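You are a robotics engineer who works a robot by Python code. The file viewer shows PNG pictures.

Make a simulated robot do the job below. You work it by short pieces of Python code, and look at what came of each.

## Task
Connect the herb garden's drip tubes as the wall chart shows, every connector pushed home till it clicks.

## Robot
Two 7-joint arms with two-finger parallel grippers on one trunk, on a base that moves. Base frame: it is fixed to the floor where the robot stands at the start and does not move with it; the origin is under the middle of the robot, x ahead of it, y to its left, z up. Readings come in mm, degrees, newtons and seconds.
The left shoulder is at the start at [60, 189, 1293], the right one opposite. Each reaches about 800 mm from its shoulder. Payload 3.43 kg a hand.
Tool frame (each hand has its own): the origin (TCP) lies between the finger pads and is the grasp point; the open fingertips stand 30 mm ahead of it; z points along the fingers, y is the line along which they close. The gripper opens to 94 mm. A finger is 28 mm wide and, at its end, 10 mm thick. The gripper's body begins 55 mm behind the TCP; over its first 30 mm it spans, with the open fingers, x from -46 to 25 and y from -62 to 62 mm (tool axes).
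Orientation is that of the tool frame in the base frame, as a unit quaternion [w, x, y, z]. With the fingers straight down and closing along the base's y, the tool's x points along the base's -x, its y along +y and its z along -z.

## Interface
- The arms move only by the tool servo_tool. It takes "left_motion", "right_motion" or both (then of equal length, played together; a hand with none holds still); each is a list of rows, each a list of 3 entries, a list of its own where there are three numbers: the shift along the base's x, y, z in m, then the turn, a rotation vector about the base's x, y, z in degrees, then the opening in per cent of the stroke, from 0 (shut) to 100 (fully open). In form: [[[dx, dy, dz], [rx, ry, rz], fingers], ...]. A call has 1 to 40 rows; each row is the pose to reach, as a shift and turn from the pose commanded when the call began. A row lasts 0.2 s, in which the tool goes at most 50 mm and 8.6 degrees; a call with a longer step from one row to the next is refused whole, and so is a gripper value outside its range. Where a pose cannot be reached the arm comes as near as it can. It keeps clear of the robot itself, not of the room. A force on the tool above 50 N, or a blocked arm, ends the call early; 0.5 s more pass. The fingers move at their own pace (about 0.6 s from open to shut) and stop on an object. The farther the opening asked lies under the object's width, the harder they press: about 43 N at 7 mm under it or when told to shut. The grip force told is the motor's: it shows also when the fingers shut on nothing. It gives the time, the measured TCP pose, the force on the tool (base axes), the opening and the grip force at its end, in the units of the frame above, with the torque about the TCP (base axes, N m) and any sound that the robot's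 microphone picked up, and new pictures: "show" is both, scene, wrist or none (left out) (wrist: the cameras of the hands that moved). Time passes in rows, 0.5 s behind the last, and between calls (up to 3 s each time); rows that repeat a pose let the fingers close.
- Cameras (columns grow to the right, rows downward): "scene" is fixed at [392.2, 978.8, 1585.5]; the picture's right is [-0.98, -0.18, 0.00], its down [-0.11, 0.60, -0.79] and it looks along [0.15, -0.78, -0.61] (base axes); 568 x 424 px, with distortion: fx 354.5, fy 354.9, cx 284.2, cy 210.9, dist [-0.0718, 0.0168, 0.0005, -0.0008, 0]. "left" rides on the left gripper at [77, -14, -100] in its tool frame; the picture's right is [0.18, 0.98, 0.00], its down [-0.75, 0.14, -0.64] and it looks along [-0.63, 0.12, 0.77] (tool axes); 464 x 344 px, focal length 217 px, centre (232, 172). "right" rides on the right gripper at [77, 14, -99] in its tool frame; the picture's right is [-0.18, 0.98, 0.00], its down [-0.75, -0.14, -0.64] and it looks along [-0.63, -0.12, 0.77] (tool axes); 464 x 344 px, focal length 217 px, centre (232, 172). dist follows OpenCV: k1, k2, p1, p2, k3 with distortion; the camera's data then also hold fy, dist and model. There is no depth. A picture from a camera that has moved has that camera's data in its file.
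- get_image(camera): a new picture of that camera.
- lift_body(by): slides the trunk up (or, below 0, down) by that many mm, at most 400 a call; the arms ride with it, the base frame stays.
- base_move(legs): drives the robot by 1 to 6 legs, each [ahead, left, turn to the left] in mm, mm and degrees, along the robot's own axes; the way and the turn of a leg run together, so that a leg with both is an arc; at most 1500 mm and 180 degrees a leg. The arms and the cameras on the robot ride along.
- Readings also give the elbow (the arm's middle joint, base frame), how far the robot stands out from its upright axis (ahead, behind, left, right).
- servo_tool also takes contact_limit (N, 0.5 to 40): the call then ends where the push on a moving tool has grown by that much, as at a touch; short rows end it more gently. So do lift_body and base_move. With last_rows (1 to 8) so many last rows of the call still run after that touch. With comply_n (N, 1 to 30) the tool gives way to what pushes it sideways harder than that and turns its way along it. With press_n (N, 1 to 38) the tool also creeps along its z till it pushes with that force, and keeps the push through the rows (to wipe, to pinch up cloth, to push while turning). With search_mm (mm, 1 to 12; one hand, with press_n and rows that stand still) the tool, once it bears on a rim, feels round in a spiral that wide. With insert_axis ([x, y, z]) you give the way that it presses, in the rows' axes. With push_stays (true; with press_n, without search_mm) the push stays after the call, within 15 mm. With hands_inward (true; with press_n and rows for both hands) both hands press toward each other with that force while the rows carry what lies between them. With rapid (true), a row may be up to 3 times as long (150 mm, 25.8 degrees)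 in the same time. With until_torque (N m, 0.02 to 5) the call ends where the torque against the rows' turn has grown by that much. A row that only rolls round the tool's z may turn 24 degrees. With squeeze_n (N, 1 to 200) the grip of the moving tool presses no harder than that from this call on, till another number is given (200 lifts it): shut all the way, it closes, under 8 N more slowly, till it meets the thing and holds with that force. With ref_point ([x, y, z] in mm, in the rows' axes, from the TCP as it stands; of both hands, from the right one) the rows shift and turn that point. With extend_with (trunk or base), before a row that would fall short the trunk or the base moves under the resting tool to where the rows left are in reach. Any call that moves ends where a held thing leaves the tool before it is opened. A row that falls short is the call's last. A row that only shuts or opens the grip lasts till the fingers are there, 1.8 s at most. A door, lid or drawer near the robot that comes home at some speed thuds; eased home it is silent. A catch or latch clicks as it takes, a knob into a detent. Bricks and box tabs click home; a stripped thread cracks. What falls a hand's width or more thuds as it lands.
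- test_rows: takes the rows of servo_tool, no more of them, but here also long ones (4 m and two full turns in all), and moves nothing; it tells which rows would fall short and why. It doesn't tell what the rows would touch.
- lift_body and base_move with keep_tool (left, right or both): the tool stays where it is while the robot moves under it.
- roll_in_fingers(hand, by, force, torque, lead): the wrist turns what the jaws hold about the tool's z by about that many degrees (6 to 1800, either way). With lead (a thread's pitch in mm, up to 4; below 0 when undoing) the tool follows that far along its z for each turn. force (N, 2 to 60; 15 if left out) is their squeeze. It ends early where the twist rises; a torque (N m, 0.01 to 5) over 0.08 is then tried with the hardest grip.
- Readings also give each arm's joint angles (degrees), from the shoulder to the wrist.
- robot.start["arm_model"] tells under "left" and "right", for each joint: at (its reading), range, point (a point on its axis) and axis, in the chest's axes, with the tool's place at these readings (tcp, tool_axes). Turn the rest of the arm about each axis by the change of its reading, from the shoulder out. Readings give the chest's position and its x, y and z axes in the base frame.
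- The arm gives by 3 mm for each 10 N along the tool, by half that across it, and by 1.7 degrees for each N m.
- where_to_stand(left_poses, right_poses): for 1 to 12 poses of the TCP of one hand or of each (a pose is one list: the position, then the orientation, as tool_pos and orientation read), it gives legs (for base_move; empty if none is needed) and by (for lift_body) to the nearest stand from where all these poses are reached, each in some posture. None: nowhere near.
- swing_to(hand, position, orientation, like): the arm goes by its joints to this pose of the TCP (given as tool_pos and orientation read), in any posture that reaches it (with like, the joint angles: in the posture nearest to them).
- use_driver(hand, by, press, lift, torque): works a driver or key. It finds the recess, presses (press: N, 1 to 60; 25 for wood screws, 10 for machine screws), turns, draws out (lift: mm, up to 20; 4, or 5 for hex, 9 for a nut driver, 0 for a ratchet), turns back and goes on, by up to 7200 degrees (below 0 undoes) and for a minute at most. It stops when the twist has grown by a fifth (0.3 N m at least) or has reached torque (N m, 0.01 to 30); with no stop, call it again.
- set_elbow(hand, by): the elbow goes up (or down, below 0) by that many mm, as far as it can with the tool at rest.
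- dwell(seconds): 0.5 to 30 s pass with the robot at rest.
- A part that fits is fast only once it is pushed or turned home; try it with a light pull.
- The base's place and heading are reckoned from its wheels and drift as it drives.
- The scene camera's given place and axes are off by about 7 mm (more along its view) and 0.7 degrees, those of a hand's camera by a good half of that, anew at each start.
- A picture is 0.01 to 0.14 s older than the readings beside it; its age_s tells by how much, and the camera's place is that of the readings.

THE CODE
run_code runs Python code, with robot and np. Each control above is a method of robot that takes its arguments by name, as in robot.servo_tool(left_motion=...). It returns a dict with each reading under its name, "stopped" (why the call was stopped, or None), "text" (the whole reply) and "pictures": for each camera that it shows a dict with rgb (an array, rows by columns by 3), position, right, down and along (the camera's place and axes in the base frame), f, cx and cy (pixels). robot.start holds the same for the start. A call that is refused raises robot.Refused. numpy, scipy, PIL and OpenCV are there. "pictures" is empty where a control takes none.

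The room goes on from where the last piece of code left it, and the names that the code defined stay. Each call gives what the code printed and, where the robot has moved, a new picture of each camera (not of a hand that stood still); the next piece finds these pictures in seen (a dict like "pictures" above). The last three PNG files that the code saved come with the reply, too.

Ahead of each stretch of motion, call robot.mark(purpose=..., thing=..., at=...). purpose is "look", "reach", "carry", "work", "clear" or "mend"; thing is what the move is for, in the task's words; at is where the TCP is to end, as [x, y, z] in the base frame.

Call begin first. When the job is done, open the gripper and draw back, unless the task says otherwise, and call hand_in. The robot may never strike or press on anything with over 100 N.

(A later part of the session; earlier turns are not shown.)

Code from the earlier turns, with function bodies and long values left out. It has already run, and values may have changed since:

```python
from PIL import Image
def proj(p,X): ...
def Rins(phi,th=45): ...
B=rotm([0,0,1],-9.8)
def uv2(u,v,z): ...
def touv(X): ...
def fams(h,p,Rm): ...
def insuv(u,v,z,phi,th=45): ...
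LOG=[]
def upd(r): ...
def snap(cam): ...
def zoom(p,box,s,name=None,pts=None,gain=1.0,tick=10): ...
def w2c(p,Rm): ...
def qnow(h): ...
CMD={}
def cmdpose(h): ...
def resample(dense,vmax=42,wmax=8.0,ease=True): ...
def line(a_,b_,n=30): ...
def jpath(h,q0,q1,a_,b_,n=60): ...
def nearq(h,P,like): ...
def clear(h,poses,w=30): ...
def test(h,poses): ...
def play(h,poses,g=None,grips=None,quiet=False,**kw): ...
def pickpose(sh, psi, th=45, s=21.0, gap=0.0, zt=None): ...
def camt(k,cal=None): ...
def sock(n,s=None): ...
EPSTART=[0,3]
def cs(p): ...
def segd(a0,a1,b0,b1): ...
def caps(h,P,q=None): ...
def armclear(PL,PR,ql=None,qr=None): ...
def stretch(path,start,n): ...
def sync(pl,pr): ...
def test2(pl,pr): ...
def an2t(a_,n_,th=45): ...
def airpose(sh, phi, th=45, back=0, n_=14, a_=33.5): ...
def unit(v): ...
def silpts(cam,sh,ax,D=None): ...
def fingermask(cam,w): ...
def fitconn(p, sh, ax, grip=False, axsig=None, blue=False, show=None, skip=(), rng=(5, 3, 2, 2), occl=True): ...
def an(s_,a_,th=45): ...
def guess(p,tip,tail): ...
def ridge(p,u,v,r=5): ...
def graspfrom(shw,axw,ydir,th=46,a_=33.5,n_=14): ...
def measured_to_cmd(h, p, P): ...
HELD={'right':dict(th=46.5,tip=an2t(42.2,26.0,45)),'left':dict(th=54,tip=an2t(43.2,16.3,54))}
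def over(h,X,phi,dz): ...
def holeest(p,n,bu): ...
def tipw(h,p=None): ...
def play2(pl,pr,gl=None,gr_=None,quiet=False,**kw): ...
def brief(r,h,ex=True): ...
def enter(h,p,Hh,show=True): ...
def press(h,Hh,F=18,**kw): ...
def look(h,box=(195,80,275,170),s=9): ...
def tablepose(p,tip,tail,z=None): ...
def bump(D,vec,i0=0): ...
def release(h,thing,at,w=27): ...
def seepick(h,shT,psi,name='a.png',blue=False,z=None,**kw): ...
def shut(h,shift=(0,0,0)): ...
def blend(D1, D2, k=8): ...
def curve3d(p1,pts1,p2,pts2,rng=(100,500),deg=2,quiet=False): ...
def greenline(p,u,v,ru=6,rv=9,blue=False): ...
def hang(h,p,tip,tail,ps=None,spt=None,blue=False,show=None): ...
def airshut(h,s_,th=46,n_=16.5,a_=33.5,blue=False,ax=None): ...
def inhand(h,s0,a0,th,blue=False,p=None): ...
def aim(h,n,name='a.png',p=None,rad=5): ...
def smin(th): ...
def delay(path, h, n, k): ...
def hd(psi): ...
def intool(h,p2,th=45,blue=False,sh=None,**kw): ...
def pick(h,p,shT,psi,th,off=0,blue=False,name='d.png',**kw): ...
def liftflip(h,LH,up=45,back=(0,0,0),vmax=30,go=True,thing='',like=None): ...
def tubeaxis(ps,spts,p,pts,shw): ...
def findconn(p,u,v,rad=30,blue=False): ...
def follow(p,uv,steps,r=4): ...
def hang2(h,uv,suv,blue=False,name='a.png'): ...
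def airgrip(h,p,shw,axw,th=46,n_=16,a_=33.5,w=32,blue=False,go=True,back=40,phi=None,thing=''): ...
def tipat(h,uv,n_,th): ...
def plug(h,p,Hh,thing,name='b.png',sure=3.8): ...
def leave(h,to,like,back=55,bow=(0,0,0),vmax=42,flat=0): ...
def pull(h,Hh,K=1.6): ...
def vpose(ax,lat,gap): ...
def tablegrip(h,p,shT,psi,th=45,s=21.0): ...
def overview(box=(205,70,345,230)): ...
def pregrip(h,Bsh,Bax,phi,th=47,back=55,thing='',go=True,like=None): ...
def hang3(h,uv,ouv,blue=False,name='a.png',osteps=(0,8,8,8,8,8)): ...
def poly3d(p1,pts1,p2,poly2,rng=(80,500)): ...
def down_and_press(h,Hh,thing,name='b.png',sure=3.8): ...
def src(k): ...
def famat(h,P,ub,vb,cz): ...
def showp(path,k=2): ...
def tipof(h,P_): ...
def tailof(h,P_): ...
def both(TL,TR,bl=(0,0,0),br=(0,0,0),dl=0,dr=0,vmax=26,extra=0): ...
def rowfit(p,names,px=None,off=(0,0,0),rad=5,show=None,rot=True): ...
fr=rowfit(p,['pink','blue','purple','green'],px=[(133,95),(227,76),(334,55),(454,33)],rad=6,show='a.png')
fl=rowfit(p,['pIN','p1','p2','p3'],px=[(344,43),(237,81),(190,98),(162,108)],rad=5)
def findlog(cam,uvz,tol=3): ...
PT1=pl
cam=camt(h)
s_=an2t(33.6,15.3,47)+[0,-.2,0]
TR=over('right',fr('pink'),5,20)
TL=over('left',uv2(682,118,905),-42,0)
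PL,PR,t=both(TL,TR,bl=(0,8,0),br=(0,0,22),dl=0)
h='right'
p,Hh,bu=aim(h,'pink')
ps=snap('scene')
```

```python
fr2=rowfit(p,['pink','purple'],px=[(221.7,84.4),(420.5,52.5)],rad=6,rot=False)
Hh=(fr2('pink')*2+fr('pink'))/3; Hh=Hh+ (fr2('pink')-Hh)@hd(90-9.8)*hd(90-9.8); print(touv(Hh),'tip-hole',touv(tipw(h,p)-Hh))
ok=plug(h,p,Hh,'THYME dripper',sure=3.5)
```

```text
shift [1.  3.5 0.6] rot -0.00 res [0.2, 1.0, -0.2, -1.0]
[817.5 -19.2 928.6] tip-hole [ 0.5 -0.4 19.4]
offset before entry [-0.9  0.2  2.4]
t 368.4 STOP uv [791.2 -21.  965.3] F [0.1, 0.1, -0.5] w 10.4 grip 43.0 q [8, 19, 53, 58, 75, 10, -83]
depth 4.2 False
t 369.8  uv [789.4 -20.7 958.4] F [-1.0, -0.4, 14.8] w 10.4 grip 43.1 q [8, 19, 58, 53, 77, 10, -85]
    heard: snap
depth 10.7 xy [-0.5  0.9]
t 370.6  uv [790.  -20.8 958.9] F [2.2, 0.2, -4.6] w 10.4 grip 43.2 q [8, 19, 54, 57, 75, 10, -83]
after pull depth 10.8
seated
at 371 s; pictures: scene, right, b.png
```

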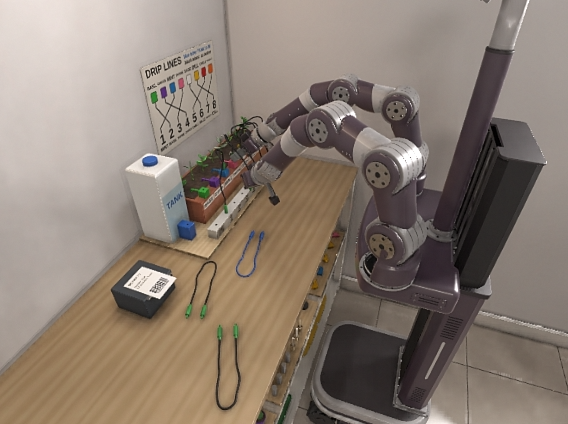

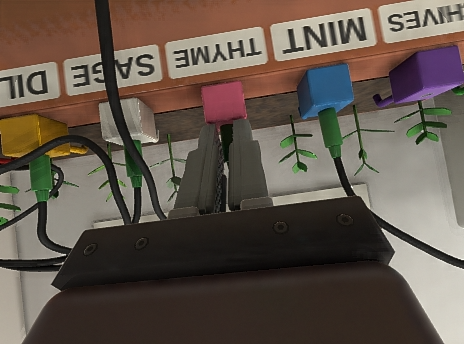

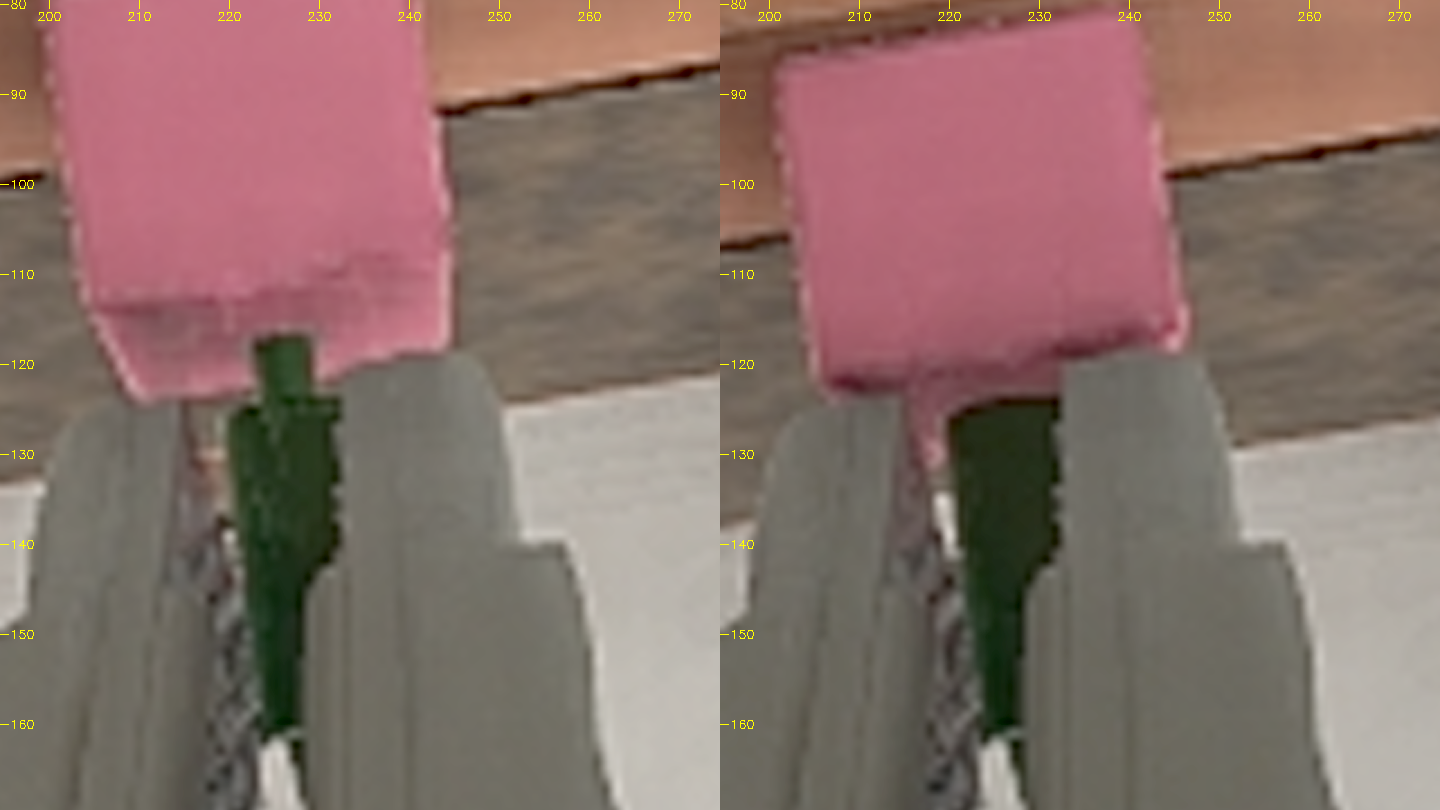

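```python
pq=LOG[findlog('right',np.array([510.5,398.8,868.4]))[-1]]
for nm,tp,tl in [('T7near',(82,40.5),(123,28.5)),('T8a',(76,94),(37,109)),('T8b',(86,131),(46,146))]:
    o=tablepose(pq,tp,tl); print(nm,touv(o[0]),round(o[1]+9.8,1),round(o[2],1))
ps=snap('scene')
for nm,tp,tl in [('T7far',(186.5,317.3),(190.2,303.7)),('T7near',(202,317.5),(204.3,304.3)),('T8a',(221.5,325.5),(220.3,340)),('T8b',(236.5,324),(236.5,338))]:
    o=tablepose(ps,tp,tl); print(nm,touv(o[0]),round(o[1]+9.8,1),round(o[2],1))
zoom(ps,(170,220,290,420),5,'a.png')
pR=LOG[findlog('right',np.array([595.5,13.4,1145]))[0]]; pL=PT1
X=poly3d(cs(pR),[(312,2),(307,25),(304,48),(309,68),(314,88),(308,102),(295,106),(270,104),(245,97),(228,83),(223,68)],cs(ps),[(224.5,204),(222,195),(219.7,185),(220,174),(221.5,163),(220,156),(216,151),(214,149)],rng=(150,500))
```

```text
T7near [624.6 562.3 806.1] 107.9 45.0
T8a [562.4 579.6 806.1] -65.8 45.7
T8b [526.7 562.4 806.1] -65.0 46.0
T7far [660.3 570.9 806.1] 109.3 44.4
T7near [621.9 557.8 806.1] 112.1 43.0
T8a [555.  578.9 806.1] -66.1 42.3
T8b [520.8 560.8 806.2] -63.9 41.3
(312, 2) [747.6 186.5 914.2] 0.1
(307, 25) [756.3 178.4 941.8] 0.0
(304, 48) [758.6 169.3 974.8] 0.1
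(309, 68) [ 751.7  167.8 1008.9] 0.1
(314, 88) [ 747.9  168.  1040.1] 0.1
(308, 102) [ 757.6  161.3 1055.7] 0.1
(295, 106) [ 772.   147.9 1054.9] 0.0
(270, 104) [ 793.8  117.9 1040.4] 0.0
(245, 97) [ 812.7   84.3 1018. ] 0.0
(228, 83) [817.   60.2 989.9] 0.0
(223, 68) [816.5  55.4 963.9] 0.0
at 371 s; pictures: a.png
```

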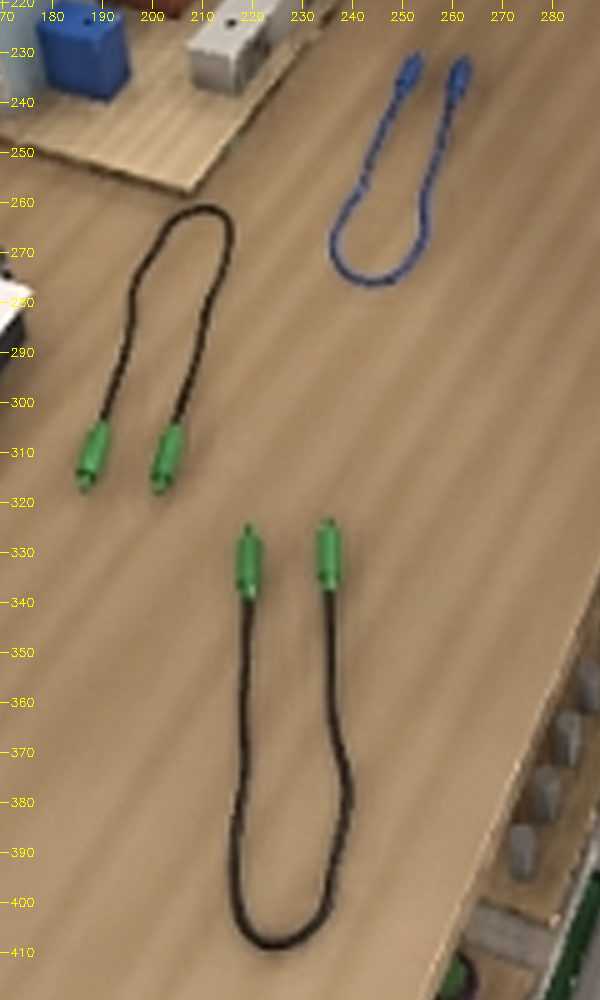

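```python
def best(h,P,ub,vb,cz):
    f_=famat(h,P,ub,vb,cz)
    return ' | '.join('%s m%d'%(q,m) for q,m in f_ if m>4) if f_ else '--'
J=[('T7near','right',pickpose(uv2(624,561,806),109-9.8,th=46,s=21.3)),('T7near','left',pickpose(uv2(624,561,806),109-9.8,th=46,s=21.3)),('T7far','right',pickpose(uv2(662,574,806),109-9.8,th=46,s=21.3)),
   ('T8a','left',pickpose(uv2(560,581,806),-66-9.8,th=46,s=21.3)),('T8b','left',pickpose(uv2(525,563,806),-65-9.8,th=46,s=21.3)),
   ('purple','left',insuv(819,122,918,-15,47)),('p4','right',insuv(743,3,839,0,47)),('green','left',insuv(819,192,918,-35,47)),('p2','right',insuv(744,127,839,0,47)),
   ('blue','left',pickpose(uv2(607,205,806),-85-9.8,th=46,s=21.3)),('tank','left',insuv(819,307,857,-5,47)),('IN','right',insuv(745,259,839,0,47))]
for vb in (260,320,380):
    print('vb',vb)
    for nm,h_,P in J: print('  ',nm,h_,best(h_,P,135,vb,1070))
```

```text
vb 260
   T7near right [-34, 91, -2, 19, -133, -66, -93] m17
   T7near left [-6, 57, 16, 69, 137, -67, 143] m26
   T7far right --
   T8a left [45, 27, 62, 56, -133, -63, -143] m28
   T8b left [47, 19, 67, 65, -132, -60, -149] m23
   purple left [-32, 54, 11, 57, -43, 18, 53] m36 | [-32, 54, 11, 57, 137, -18, -127] m27
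   p4 right [10, 9, 76, 57, 138, 11, -146] m18 | [10, 33, 29, 96, -18, -25, 10] m50
   green left [-18, 46, 15, 66, 60, 14, -71] m40 | [-18, 46, 15, 66, -120, -14, 109] m41
   p2 right [-8, 9, 77, 57, -144, 11, 151] m18 | [-8, 32, 29, 95, 15, -24, -8] m50
   blue left [-10, 51, 8, 101, 83, 42, 29] m12 | [-10, 26, 60, 62, -109, -45, -134] m35
   tank left [-16, 36, 41, 59, -108, 8, 115] m46 | [-16, 40, 29, 69, 55, -10, -47] m55
   IN right [-27, 24, 58, 61, -106, 20, 126] m35 | [-27, 33, 37, 78, 59, -22, -39] m50
vb 320
   T7near right [-29, 70, 16, 38, -128, -60, -109] m36
   T7near left [-13, 57, 20, 62, 142, -72, 144] m22
   T7far right --
   T8a left [38, 54, -1, 113, 63, 49, 18] m6 | [38, 19, 66, 66, -126, -57, -146] m26
   T8b left [40, 43, 15, 114, 68, 47, 11] m8 | [40, 12, 70, 75, -123, -54, -152] m20
   purple left [-37, 66, 1, 44, -36, 28, 48] m27 | [-37, 66, 1, 44, 144, -28, -132] m19
   p4 right [19, 18, 62, 65, 127, 17, -141] m31 | [19, 33, 30, 90, -36, -24, 21] m51
   green left [-24, 48, 21, 52, 33, 15, -39] m40 | [-24, 56, 2, 67, -140, -12, 133] m23
   p2 right [1, 30, 33, 94, -1, -24, 1] m48
   blue left [-18, 51, 10, 95, 87, 40, 34] m15 | [-18, 32, 52, 65, -103, -41, -132] m39
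   tank left [-23, 41, 37, 55, -84, 13, 96] m42 | [-23, 41, 37, 55, 96, -13, -84] m53
   IN right [-19, 19, 61, 65, -127, 17, 141] m30 | [-19, 34, 29, 91, 36, -24, -21] m52
vb 380
   T7near right [-23, 65, 13, 55, -125, -58, -121] m38
   T7near left [-20, 62, 13, 60, 146, -77, 146] m17
   T7far right [-23, 79, 3, 39, -131, -66, -110] m28
   T8a left [30, 50, 2, 120, 76, 45, 11] m9 | [30, 15, 66, 76, -117, -51, -150] m22
   T8b left [31, 40, 18, 120, 82, 44, 3] m10 | [31, 4, 76, 80, -114, -49, -153] m18
   purple left --
   p4 right [27, 23, 58, 61, 106, 20, -126] m34 | [27, 39, 25, 87, -54, -24, 32] m51
   green left [-30, 57, 13, 44, 12, 18, -15] m36
   p2 right [10, 9, 76, 57, 140, 11, -147] m18 | [10, 33, 28, 96, -17, -25, 9] m50
   blue left [-26, 62, -7, 99, 90, 37, 39] m18 | [-26, 37, 47, 61, -102, -38, -126] m45
   tank left [-29, 50, 26, 55, -73, 18, 88] m37 | [-29, 50, 26, 55, 107, -18, -92] m51
   IN right [-10, 10, 76, 57, -139, 11, 146] m19 | [-10, 34, 27, 96, 18, -25, -10] m50
at 371 s; pictures: none, as the robot has not moved
```

```python
h='right'; CMD[h]=None; c0=cmdpose(h); z=c0[1][:,2]
RB=(c0[0]-z*50+[0,0,4],c0[1]); PK_=(uv2(615,-75,1070),Rins(10-9.8,47))
pr_=resample(blend(line(c0,RB,10),bump(line(RB,PK_,30),[0,0,14]),4),vmax=30)
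TL=over('left',fl('p3'),-40,20); pl_=resample(bump(line(cmdpose('left'),TL,30),[0,0,6]),vmax=18)
n=max(len(pr_),len(pl_)+3); pl_=delay(pl_,'left',n,3); pr_=delay(pr_,'right',n,0)
print(fams('right',*w2c(*PK_))); test2(pl_,pr_)
release(h,'THYME dripper connector',PK_[0],w=24)
robot.mark(purpose='carry',thing='drip tube connector to port 3',at=[float(x) for x in TL[0]])
r=play2(pl_,pr_)
h='left'; p,Hh,bu=aim(h,'p3')
ps=snap('scene'); zoom(ps,(170,90,310,230),7,'b.png')
```

```text
[([25, 0, 18, 118, 85, 25, -110], 18), ([25, 0, 18, 118, -95, -25, 70], 18)]
arms [80, 89, 108] L {'manifold': (30, 8), 'planter': (24, 8), 'drip': (30, 8), 'board': (69, 8)} R {'planter': (36, 0), 'drip': (12, 0)}
every row is in reach
left t 374.2  uv [732.   73.2 912.2] F [0.4, -0.1, 0.4] w 10.6 grip 42.9 q [-29, 40, 33, 63, 115, 9, -123]
    err [ 0.5 -1.6  1.4] 0.43
right t 374.2  uv [ 616.9  -74.8 1072.2] F [0.2, 0.7, -0.1] w 24.4 grip 0.1 q [25, -19, 51, 95, 68, 27, -91]
    err [ 1.9 -0.1  2.2] 0.44
p3 pred [235.6  71.4] seen [240.6  71.7] seen-model [1.4 3.  0. ] tip-hole [ 0.6 -1.4 19.9]
at 374 s; pictures: scene, right, left, a.png, b.png
```

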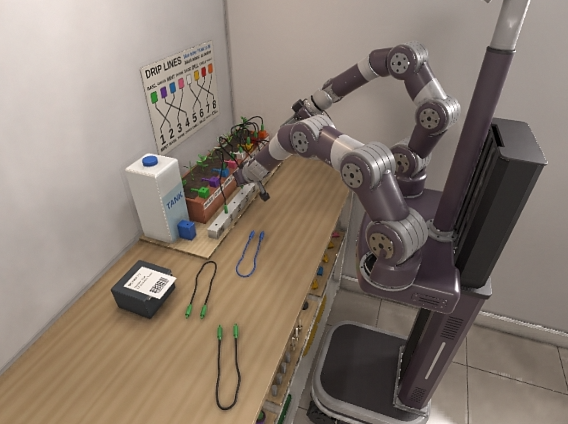

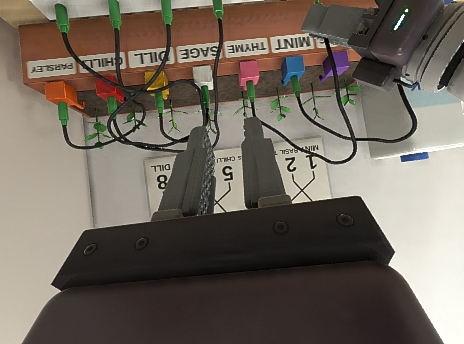

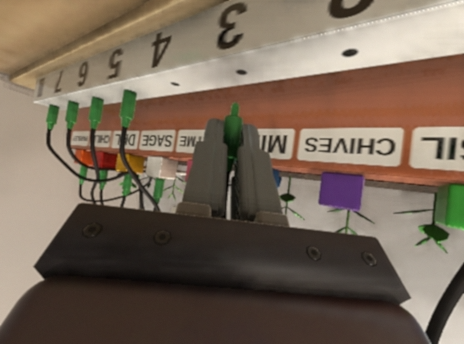

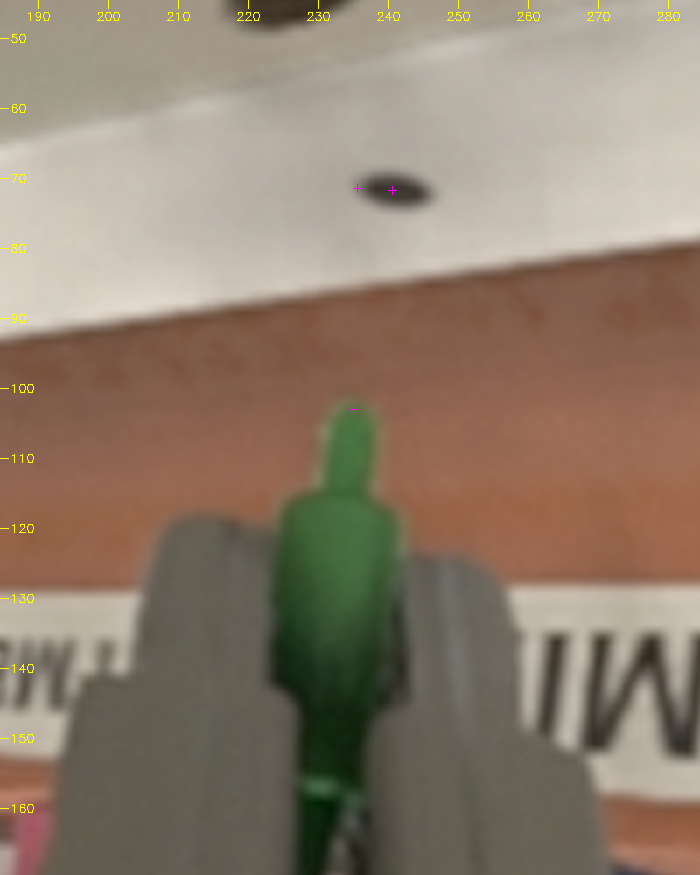

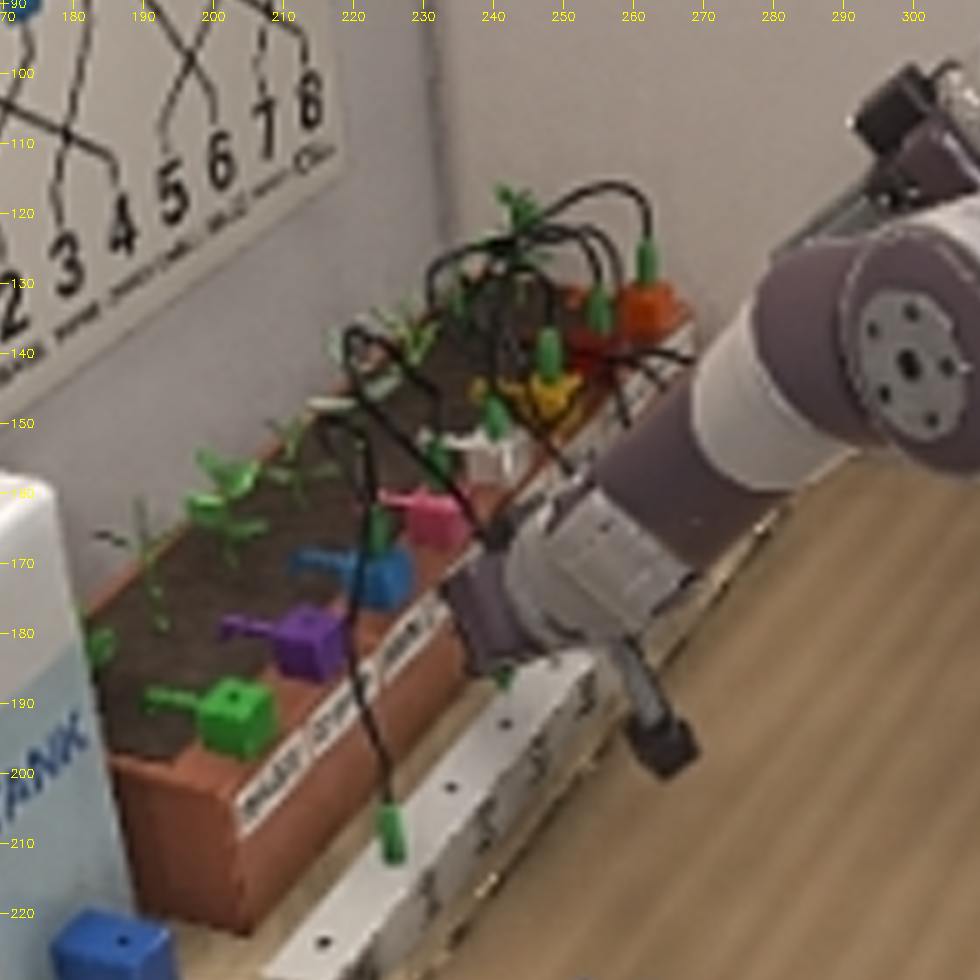

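```python
fl2=rowfit(p,['p2','p3','p4'],px=[(350,53),(240.6,71.7),(175,84)],rad=5)
HELD['left']['tip']=tipat('left',(234.9,102.5),14.3,47)
Hh=fl2('p3'); print(touv(Hh),'tip-hole',touv(tipw(h,p)-Hh))
ok=plug(h,p,Hh,'port 3',sure=3.5)
```

```text
shift [ 1.8  2.9 -0.1] rot -0.07 res [-0.0, -0.1, 0.0, 0.1, -0.0, 0.0]
[743.1  64.9 849. ] tip-hole [ 0.4 -1.7 19.8]
offset before entry [-0.8  1.1  0.4]
t 377.3 STOP uv [732.7  75.2 886.4] F [0.9, -2.4, 0.1] w 10.6 grip 42.5 q [-29, 40, 40, 56, 118, 10, -126]
depth 5.6 False
t 378.7  uv [731.1  73.7 880.3] F [0.1, -2.5, 14.3] w 10.6 grip 43.3 q [-28, 40, 43, 53, 120, 10, -128]
    heard: snap
depth 11.5 xy [ 0.1 -1.4]
t 379.5  uv [731.6  73.4 880.5] F [2.6, -4.2, 0.3] w 10.6 grip 42.7 q [-29, 41, 41, 55, 118, 10, -126]
after pull depth 11.6
seated
at 380 s; pictures: scene, left, b.png
```

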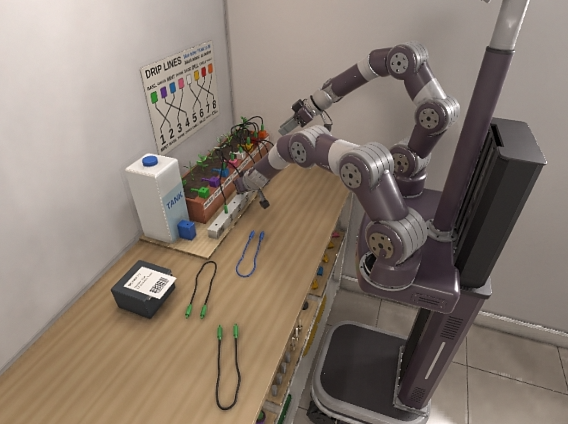

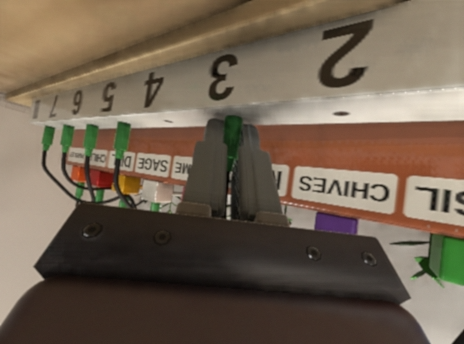

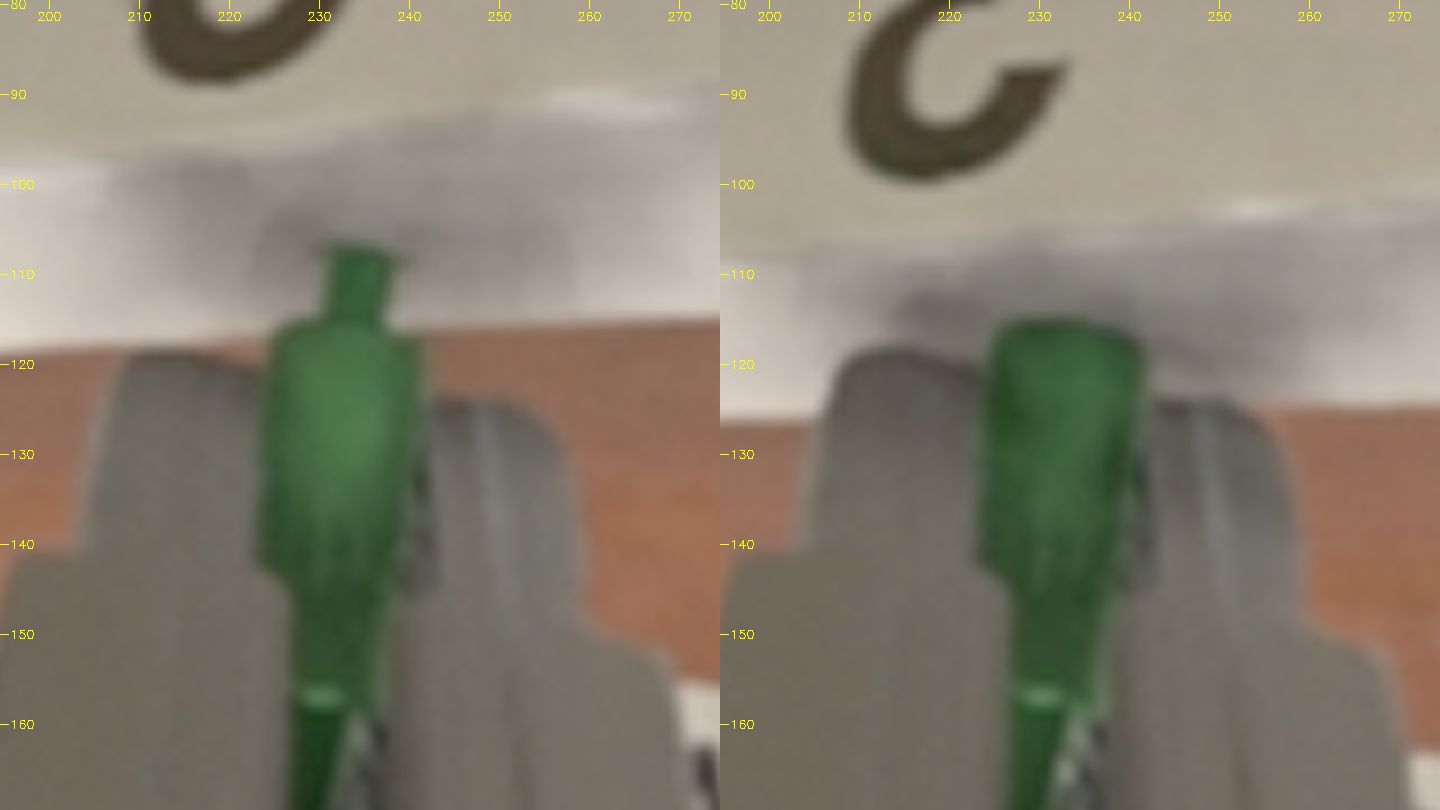

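```python
d2,r=pull(h,Hh)
```

```text
t 380.4  uv [733.7  74.7 881.4] F [4.0, -4.9, -3.6] w 10.6 grip 43.1 q [-29, 40, 41, 55, 118, 10, -126]
after pull depth 10.7
at 380 s; pictures: scene
```

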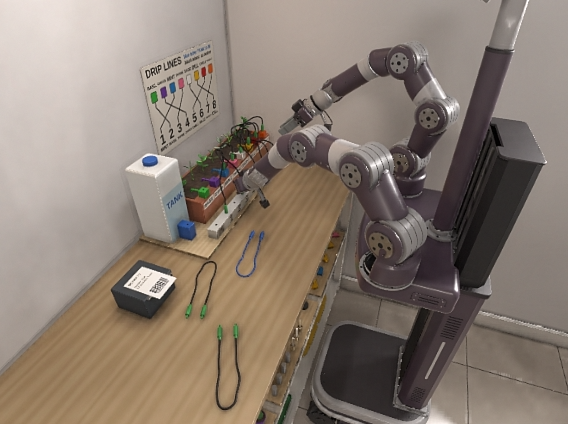

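```python
h='left'; CMD[h]=None; DV=100
shT=uv2(525,563,806); psi=-65-9.8
for th_ in (46,50,52):
    for off in (0,4):
        pk=pickpose(shT,psi+off,th=th_,s=smin(th_)); print(th_,off,best(h,pk,135,210+DV,1072),'|| hover',best(h,(pk[0]+[0,0,40],pk[1]),135,210+DV,1072))
th=51; pk=pickpose(shT,psi+3,th=th,s=smin(th)); HV=(pk[0]+[0,0,42]-B@np.array([0,DV,0.]),pk[1])
c0=cmdpose(h); z=c0[1][:,2]
RB=(c0[0]-z*32+[0,0,3],c0[1]); RC=(RB[0]+B@np.array([-50,10,5.]),c0[1])
qb=nearq(h,RC,qnow(h)); q1=nearq(h,HV,np.array([40,45,15,112,66,48,12])); print(qb,q1)
D=blend(blend(line(c0,RB,8),line(RB,RC,10),3),bump(jpath(h,qb,q1,RC,HV,50),B@np.array([-55,-10,35.])),4)
path=resample(D,vmax=40); t=test(h,path)
print(len(path),clear(h,path[2:]),min(int(armclear(P_,cmdpose('right'))) for P_ in path[::2]),t)
for p_,R_ in path[::2]: print(touv(p_),np.round(touv(R_[:,2]),2).tolist())
```

```text
46 0 [41, 48, 7, 117, 67, 47, 11] m8 | [41, 10, 75, 69, -126, -56, -149] m19 || hover [41, 37, 14, 115, 62, 49, 18] m5 | [41, 6, 69, 76, -128, -58, -146] m23
46 4 [41, 52, -3, 125, 73, 45, 7] m9 | [41, 10, 73, 74, -122, -53, -151] m20 || hover [41, 41, 6, 123, 67, 47, 15] m7 | [41, 6, 66, 82, -123, -54, -148] m23
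50 0 [39, 50, -1, 123, 67, 43, 12] m12 | [39, 9, 73, 72, -127, -52, -147] m21 || hover [39, 39, 6, 121, 62, 45, 19] m9 | [39, 10, 58, 86, -127, -52, -147] m24
50 4 [39, 40, 17, 115, 71, 42, 12] m12 | [39, 9, 70, 78, -123, -49, -149] m22 || hover [39, 31, 19, 116, 65, 44, 20] m10 | [39, 6, 63, 86, -125, -50, -146] m23
52 0 [38, 37, 21, 111, 65, 42, 16] m13 | [38, 13, 64, 80, -126, -48, -149] m22 || hover [38, 42, 0, 125, 62, 43, 20] m11 | [38, 9, 57, 88, -128, -50, -146] m26
52 4 [38, 40, 14, 117, 71, 40, 12] m15 | [38, 9, 69, 79, -123, -47, -148] m24 || hover [38, 32, 16, 118, 65, 42, 21] m12 | [38, 11, 52, 94, -123, -47, -148] m24
[ -30.    11.9   71.5   53.6  123.2    8.9 -130.5] [ 38.9  39.2   6.5 123.3  66.9  42.4  15.9]
24 {'table': (41, 20), 'manifold': (41, 0), 'board': (69, 0)} 125 every row is in reach
[722.1  83.2 894.6] [0.57, -0.48, -0.67]
[670.1 116.7 911.8] [0.57, -0.47, -0.67]
[666.3 163.5 915. ] [0.57, -0.44, -0.7]
[659.3 214.8 916.8] [0.55, -0.41, -0.73]
[646.9 264.1 916.4] [0.53, -0.4, -0.75]
[631.1 310.2 913.8] [0.5, -0.39, -0.77]
[613.2 352.4 909.2] [0.46, -0.4, -0.79]
[594.1 390.  903. ] [0.43, -0.41, -0.81]
[574.6 422.4 895.9] [0.39, -0.43, -0.81]
[554.9 449.3 888.5] [0.36, -0.46, -0.81]
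[535.2 470.6 881.6] [0.33, -0.5, -0.8]
[515.4 487.2 875.6] [0.3, -0.54, -0.78]
at 380 s; pictures: scene
```

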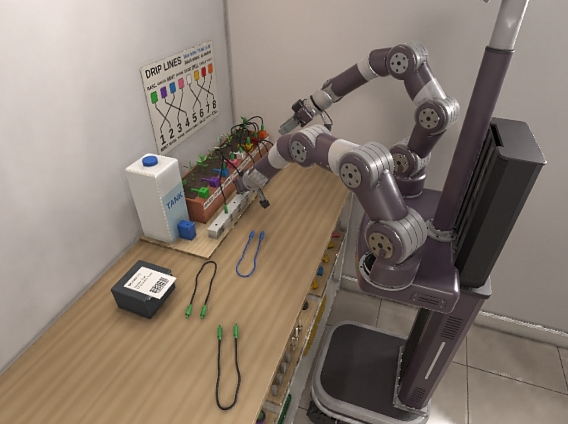

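```python
release(h,'port 3 connector',RC[0])
robot.mark(purpose='reach',thing='connector of the drip tube for CHIVES',at=[float(x) for x in pk[0]])
r=play(h,path)
if r['stopped'] is None:
    EPSTART.append(len(LOG))
    r=upd(robot.base_move(legs=[[0,DV,0]])); CMD['left']=CMD['right']=None
    print([l for l in r['text'].split('\n') if 'robot x' in l or 'stop' in l or 'chest pos' in l], r['stopped'])
    p,shT,psi=seepick(h,shT,psi)
```

```text
t 387.8  uv [509.6 490.7 880.2] F [-0.2, -0.6, -1.1] w 26.1 grip 0.0 q [39, 33, 15, 119, 65, 43, 19]
    err [-0.8  0.5  5.8] 0.25
['robot x, y, heading: [189.7, 285.2, -9.7]', 'chest position: [189.6, 287.3, 1083.5]'] None
fit z 756.9 (27, 0.72, {'tip': 0.95, 'tail': -0.22, 'end': -0.46, 'sh': 0.46, 'body': 0.53}) -> sh [531.3 563.7 806.1] psi -67.0 len 35.0 moved [ 6.3 -0.4  0.1]
at 389 s; pictures: scene, right, left, a.png
```

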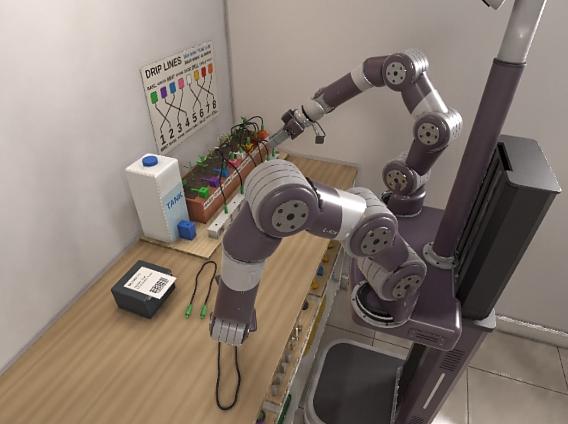

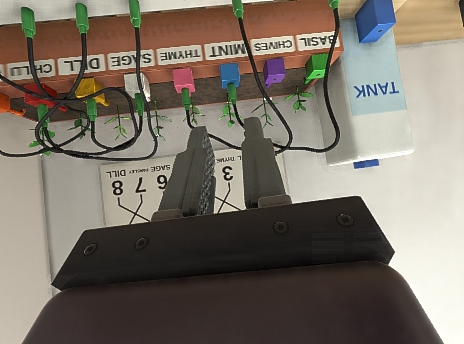

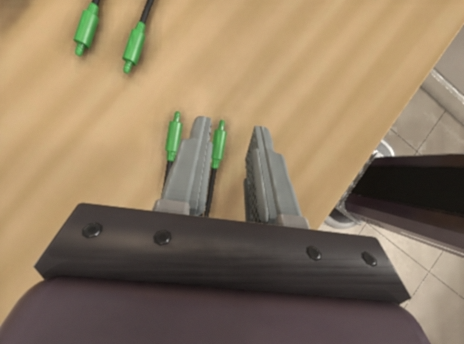

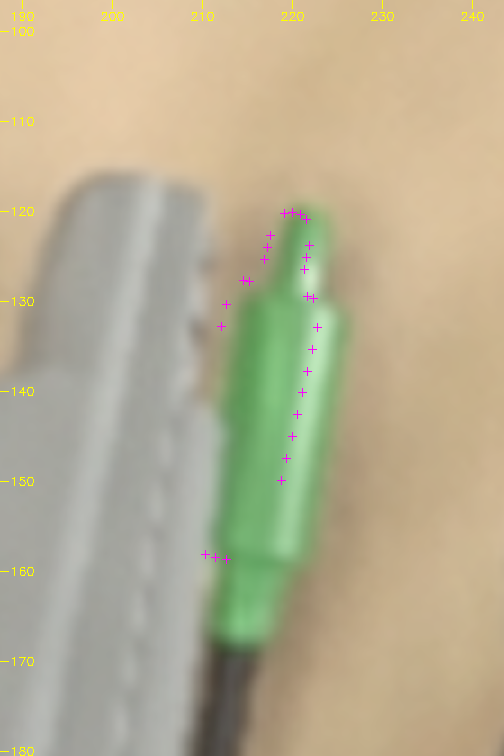

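```python
o=tablepose(p,(221.8,120.2),(214.0,168.3)); print(touv(o[0]),o[1]+9.8,o[2])
p,shT,psi=seepick(h,o[0],o[1])
for off in (0,3): print(off,fams(h,*w2c(*pickpose(shT,psi+off,th=50,s=smin(50)))))
for nm,tp,tl in [('T7far',(78,55),(95,4)),('T7near',(127,72),(143,22))]:
    o=tablepose(p,tp,tl); print(nm,touv(o[0]),round(o[1]+9.8,1),round(o[2],1)); T7=o
```

```text
[528.  566.7 806.1] -63.06241465969828 43.72043496029314
fit z 809.8 (21, 1.13, {'tip': 1.53, 'tail': -1.0, 'end': 0.57, 'sh': -0.62, 'body': 0.33}) -> sh [530.6 567.6 806.1] psi -67.9 len 44.1 moved [2.7 0.5 0. ]
0 [([38, 41, 20, 108, 63, 44, 15], 10), ([38, 13, 72, 69, -129, -52, -148], 22)]
3 [([39, 46, 10, 116, 68, 42, 11], 12), ([39, 14, 68, 75, -125, -50, -150], 21)]
T7far [662.  577.4 806.1] 107.8 44.6
T7near [623.8 564.3 806.1] 108.4 44.7
at 389 s; pictures: a.png
```

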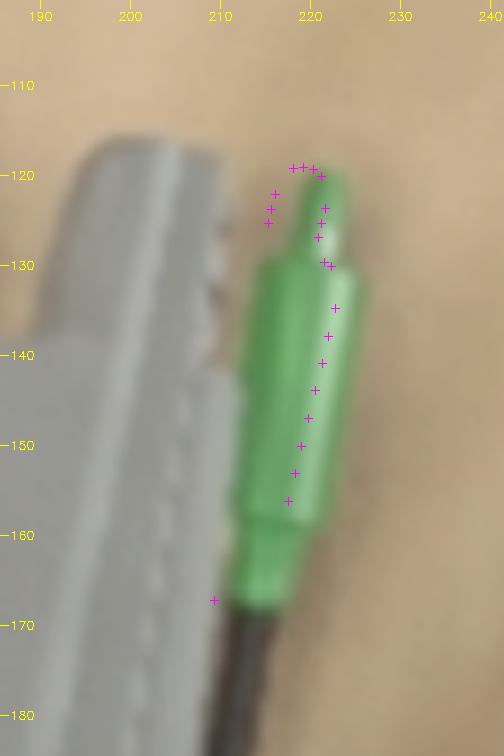

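```python
o=tablepose(p,(221.8,120.2),(214.0,168.3)); shT,psi=o[0],o[1]
ok=pick(h,p,shT,psi,49); print(ok)
```

```text
t 392.3 STOP uv [513.8 594.1 832.2] F [0.4, 0.6, 0.1] w 26.1 grip 0.1 q [39, 42, 18, 112, 69, 43, 12]
corner z 800.3
in tool a 33.0 n 29.1 y 0.5 th 54.1 side -1.2 | on bench plane a 32.3 n 26.0 y 0.2 th 54.1 side -1.2 s 23.2 (35, 0.45, {'rear': 0.26, 'tip': 0.57, 'tail': -0.44, 'end': -0.1, 'sh': 0.08, 'body': 0.17})
t 393.0  uv [512.6 593.7 832.5] F [-0.7, 0.3, 0.3] w 10.3 grip 43.0 q [39, 42, 18, 112, 69, 43, 11]
True
at 393 s; pictures: scene, left, d.png
```

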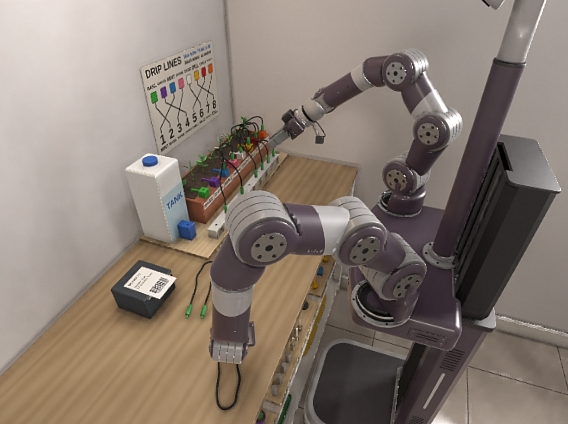

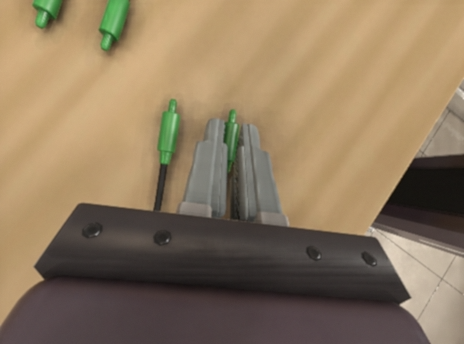

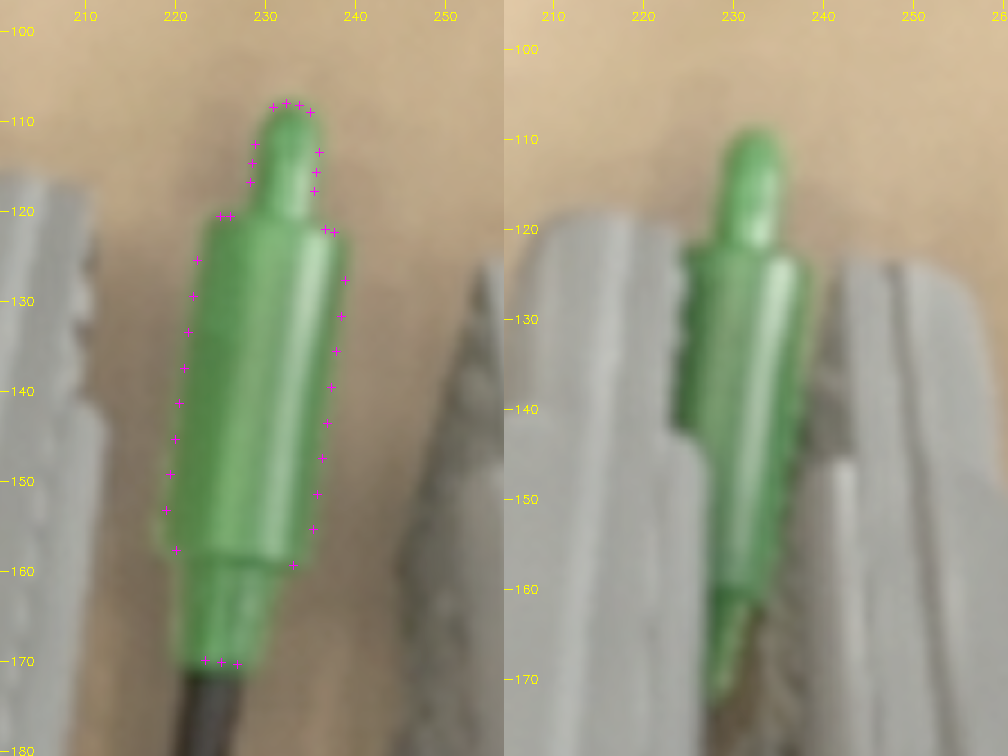

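```python
LH=over(h,uv2(615,270,1104),-25,0); print(fams(h,*w2c(*LH)))
c0=cmdpose(h); U=(c0[0]+B@np.array([0,0,40.]),c0[1])
q0=nearq(h,U,qnow(h)); q1=nearq(h,LH,np.array([-15,-5,12,114,60,15,-70])); print(q0,q1)
D2=jpath(h,q0,q1,U,LH,60)
path=resample(blend(line(c0,U,9),bump(D2,B@np.array([-45,25,55.])),5),vmax=28); showp(path,2); t=test(h,path); print(len(path),t,min(int(armclear(P_,cmdpose('right'))) for P_ in path))
```

```text
[([-32, 5, -3, 122, -40, 8, 44], 22), ([-32, 5, -3, 122, 140, -8, -136], 22)]
[ 39.3  38.2  11.3 118.6  65.2  44.7  16.8] [ -31.7    4.7   -3.1  122.4  139.9   -8.  -135.9]
[513.5 593.1 845.7] tail [512. 595. 819.] ax [0.45, -0.89, 0.01] z [0.29, -0.58, -0.76]
[525.8 591.2 885.3] tail [527. 595. 859.] ax [0.39, -0.92, -0.02] z [0.31, -0.55, -0.77]
[544.3 585.8 913.7] tail [551. 593. 889.] ax [0.26, -0.96, -0.11] z [0.36, -0.48, -0.8]
[563.8 575.1 945.2] tail [575. 585. 923.] ax [0.13, -0.96, -0.23] z [0.42, -0.41, -0.81]
[581.6 558.2 978.7] tail [598. 569. 960.] ax [0.03, -0.93, -0.37] z [0.48, -0.36, -0.8]
[ 597.1  534.5 1013.1] tail [617. 545. 999.] ax [-0.05, -0.85, -0.52] z [0.54, -0.31, -0.78]
[ 609.7  503.5 1046.9] tail [ 633.  513. 1037.] ax [-0.11, -0.74, -0.66] z [0.59, -0.27, -0.76]
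[ 618.3  464.7 1078.3] tail [ 644.  471. 1073.] ax [-0.13, -0.6, -0.79] z [0.64, -0.25, -0.72]
[ 621.3  418.8 1105.2] tail [ 648.  421. 1104.] ax [-0.12, -0.44, -0.89] z [0.68, -0.25, -0.69]
[ 617.3  369.1 1125.3] tail [ 644.  367. 1126.] ax [-0.09, -0.27, -0.96] z [0.7, -0.26, -0.66]
[ 605.   318.5 1138.5] tail [ 631.  311. 1141.] ax [-0.04, -0.11, -0.99] z [0.71, -0.29, -0.65]
[ 590.8  281.3 1144.9] tail [ 615.  270. 1148.] ax [-0.0, 0.0, -1.0] z [0.69, -0.32, -0.64]
23 every row is in reach 143
at 393 s; pictures: scene
```

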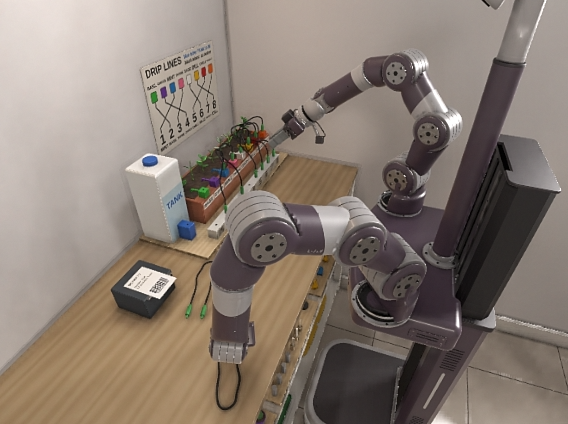

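```python
LH=over(h,uv2(620,280,1104),-32,0); print(fams(h,*w2c(*LH)))
q1=nearq(h,LH,np.array([-25,0,8,116,20,10,-25])); print(q1)
D2=jpath(h,q0,q1,U,LH,60)
path=resample(blend(line(c0,U,9),bump(D2,B@np.array([-75,25,60.])),5),vmax=26); showp(path,3); t=test(h,path); print(len(path),t)
if 'every row' in t:
    robot.mark(purpose='carry',thing='drip tube for CHIVES',at=[float(x) for x in LH[0]]); r=play(h,path)
```

```text
[([-25, 5, -3, 122, 40, 8, -44], 22), ([-25, 5, -3, 122, -140, -8, 136], 22)]
[-25.2  -1.8   9.2 115.6  36.1   8.8 -40.2]
[513.5 593.1 845.1] tail [512. 595. 818.] ax [0.45, -0.89, 0.01] z [0.29, -0.58, -0.76]
[507.8 584.2 902.5] tail [510. 590. 876.] ax [0.26, -0.96, -0.08] z [0.25, -0.54, -0.81]
[503.6 565.1 950.4] tail [512. 574. 927.] ax [-0.04, -0.97, -0.25] z [0.23, -0.45, -0.86]
[509.  535.9 996.4] tail [525. 545. 976.] ax [-0.27, -0.85, -0.45] z [0.25, -0.36, -0.9]
[ 525.1  494.  1038. ] tail [ 547.  500. 1023.] ax [-0.4, -0.65, -0.65] z [0.33, -0.3, -0.89]
[ 549.5  438.6 1074.8] tail [ 575.  439. 1066.] ax [-0.4, -0.4, -0.82] z [0.43, -0.28, -0.85]
[ 575.4  373.6 1107.7] tail [ 601.  367. 1104.] ax [-0.27, -0.17, -0.95] z [0.55, -0.31, -0.78]
[ 595.2  305.6 1139.3] tail [ 618.  292. 1141.] ax [-0.04, -0.02, -1.0] z [0.64, -0.39, -0.66]
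23 every row is in reach
t 398.8  uv [ 598.1  294.1 1145.1] F [-0.5, -0.4, -0.7] w 10.3 grip 43.4 q [-25, -2, 10, 115, 36, 9, -40]
    err [ 0.7 -0.2  0.2] 0.25
at 399 s; pictures: scene, left
```

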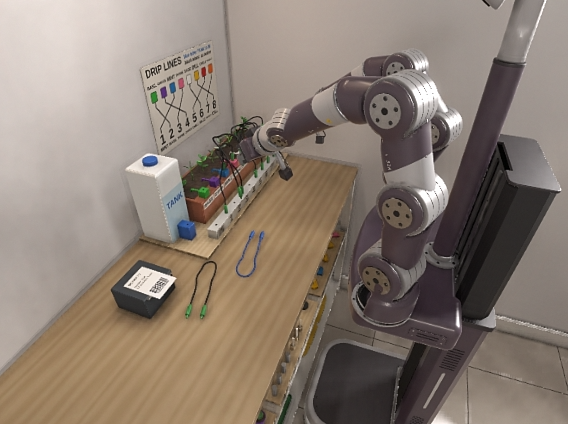

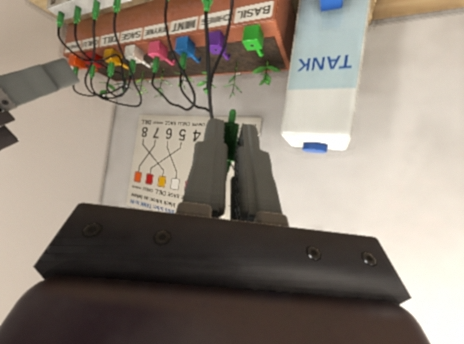

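```python
ps,pl,pr=overview((195,100,305,240))
```

```text
at 402 s; pictures: a.png, b.png
```

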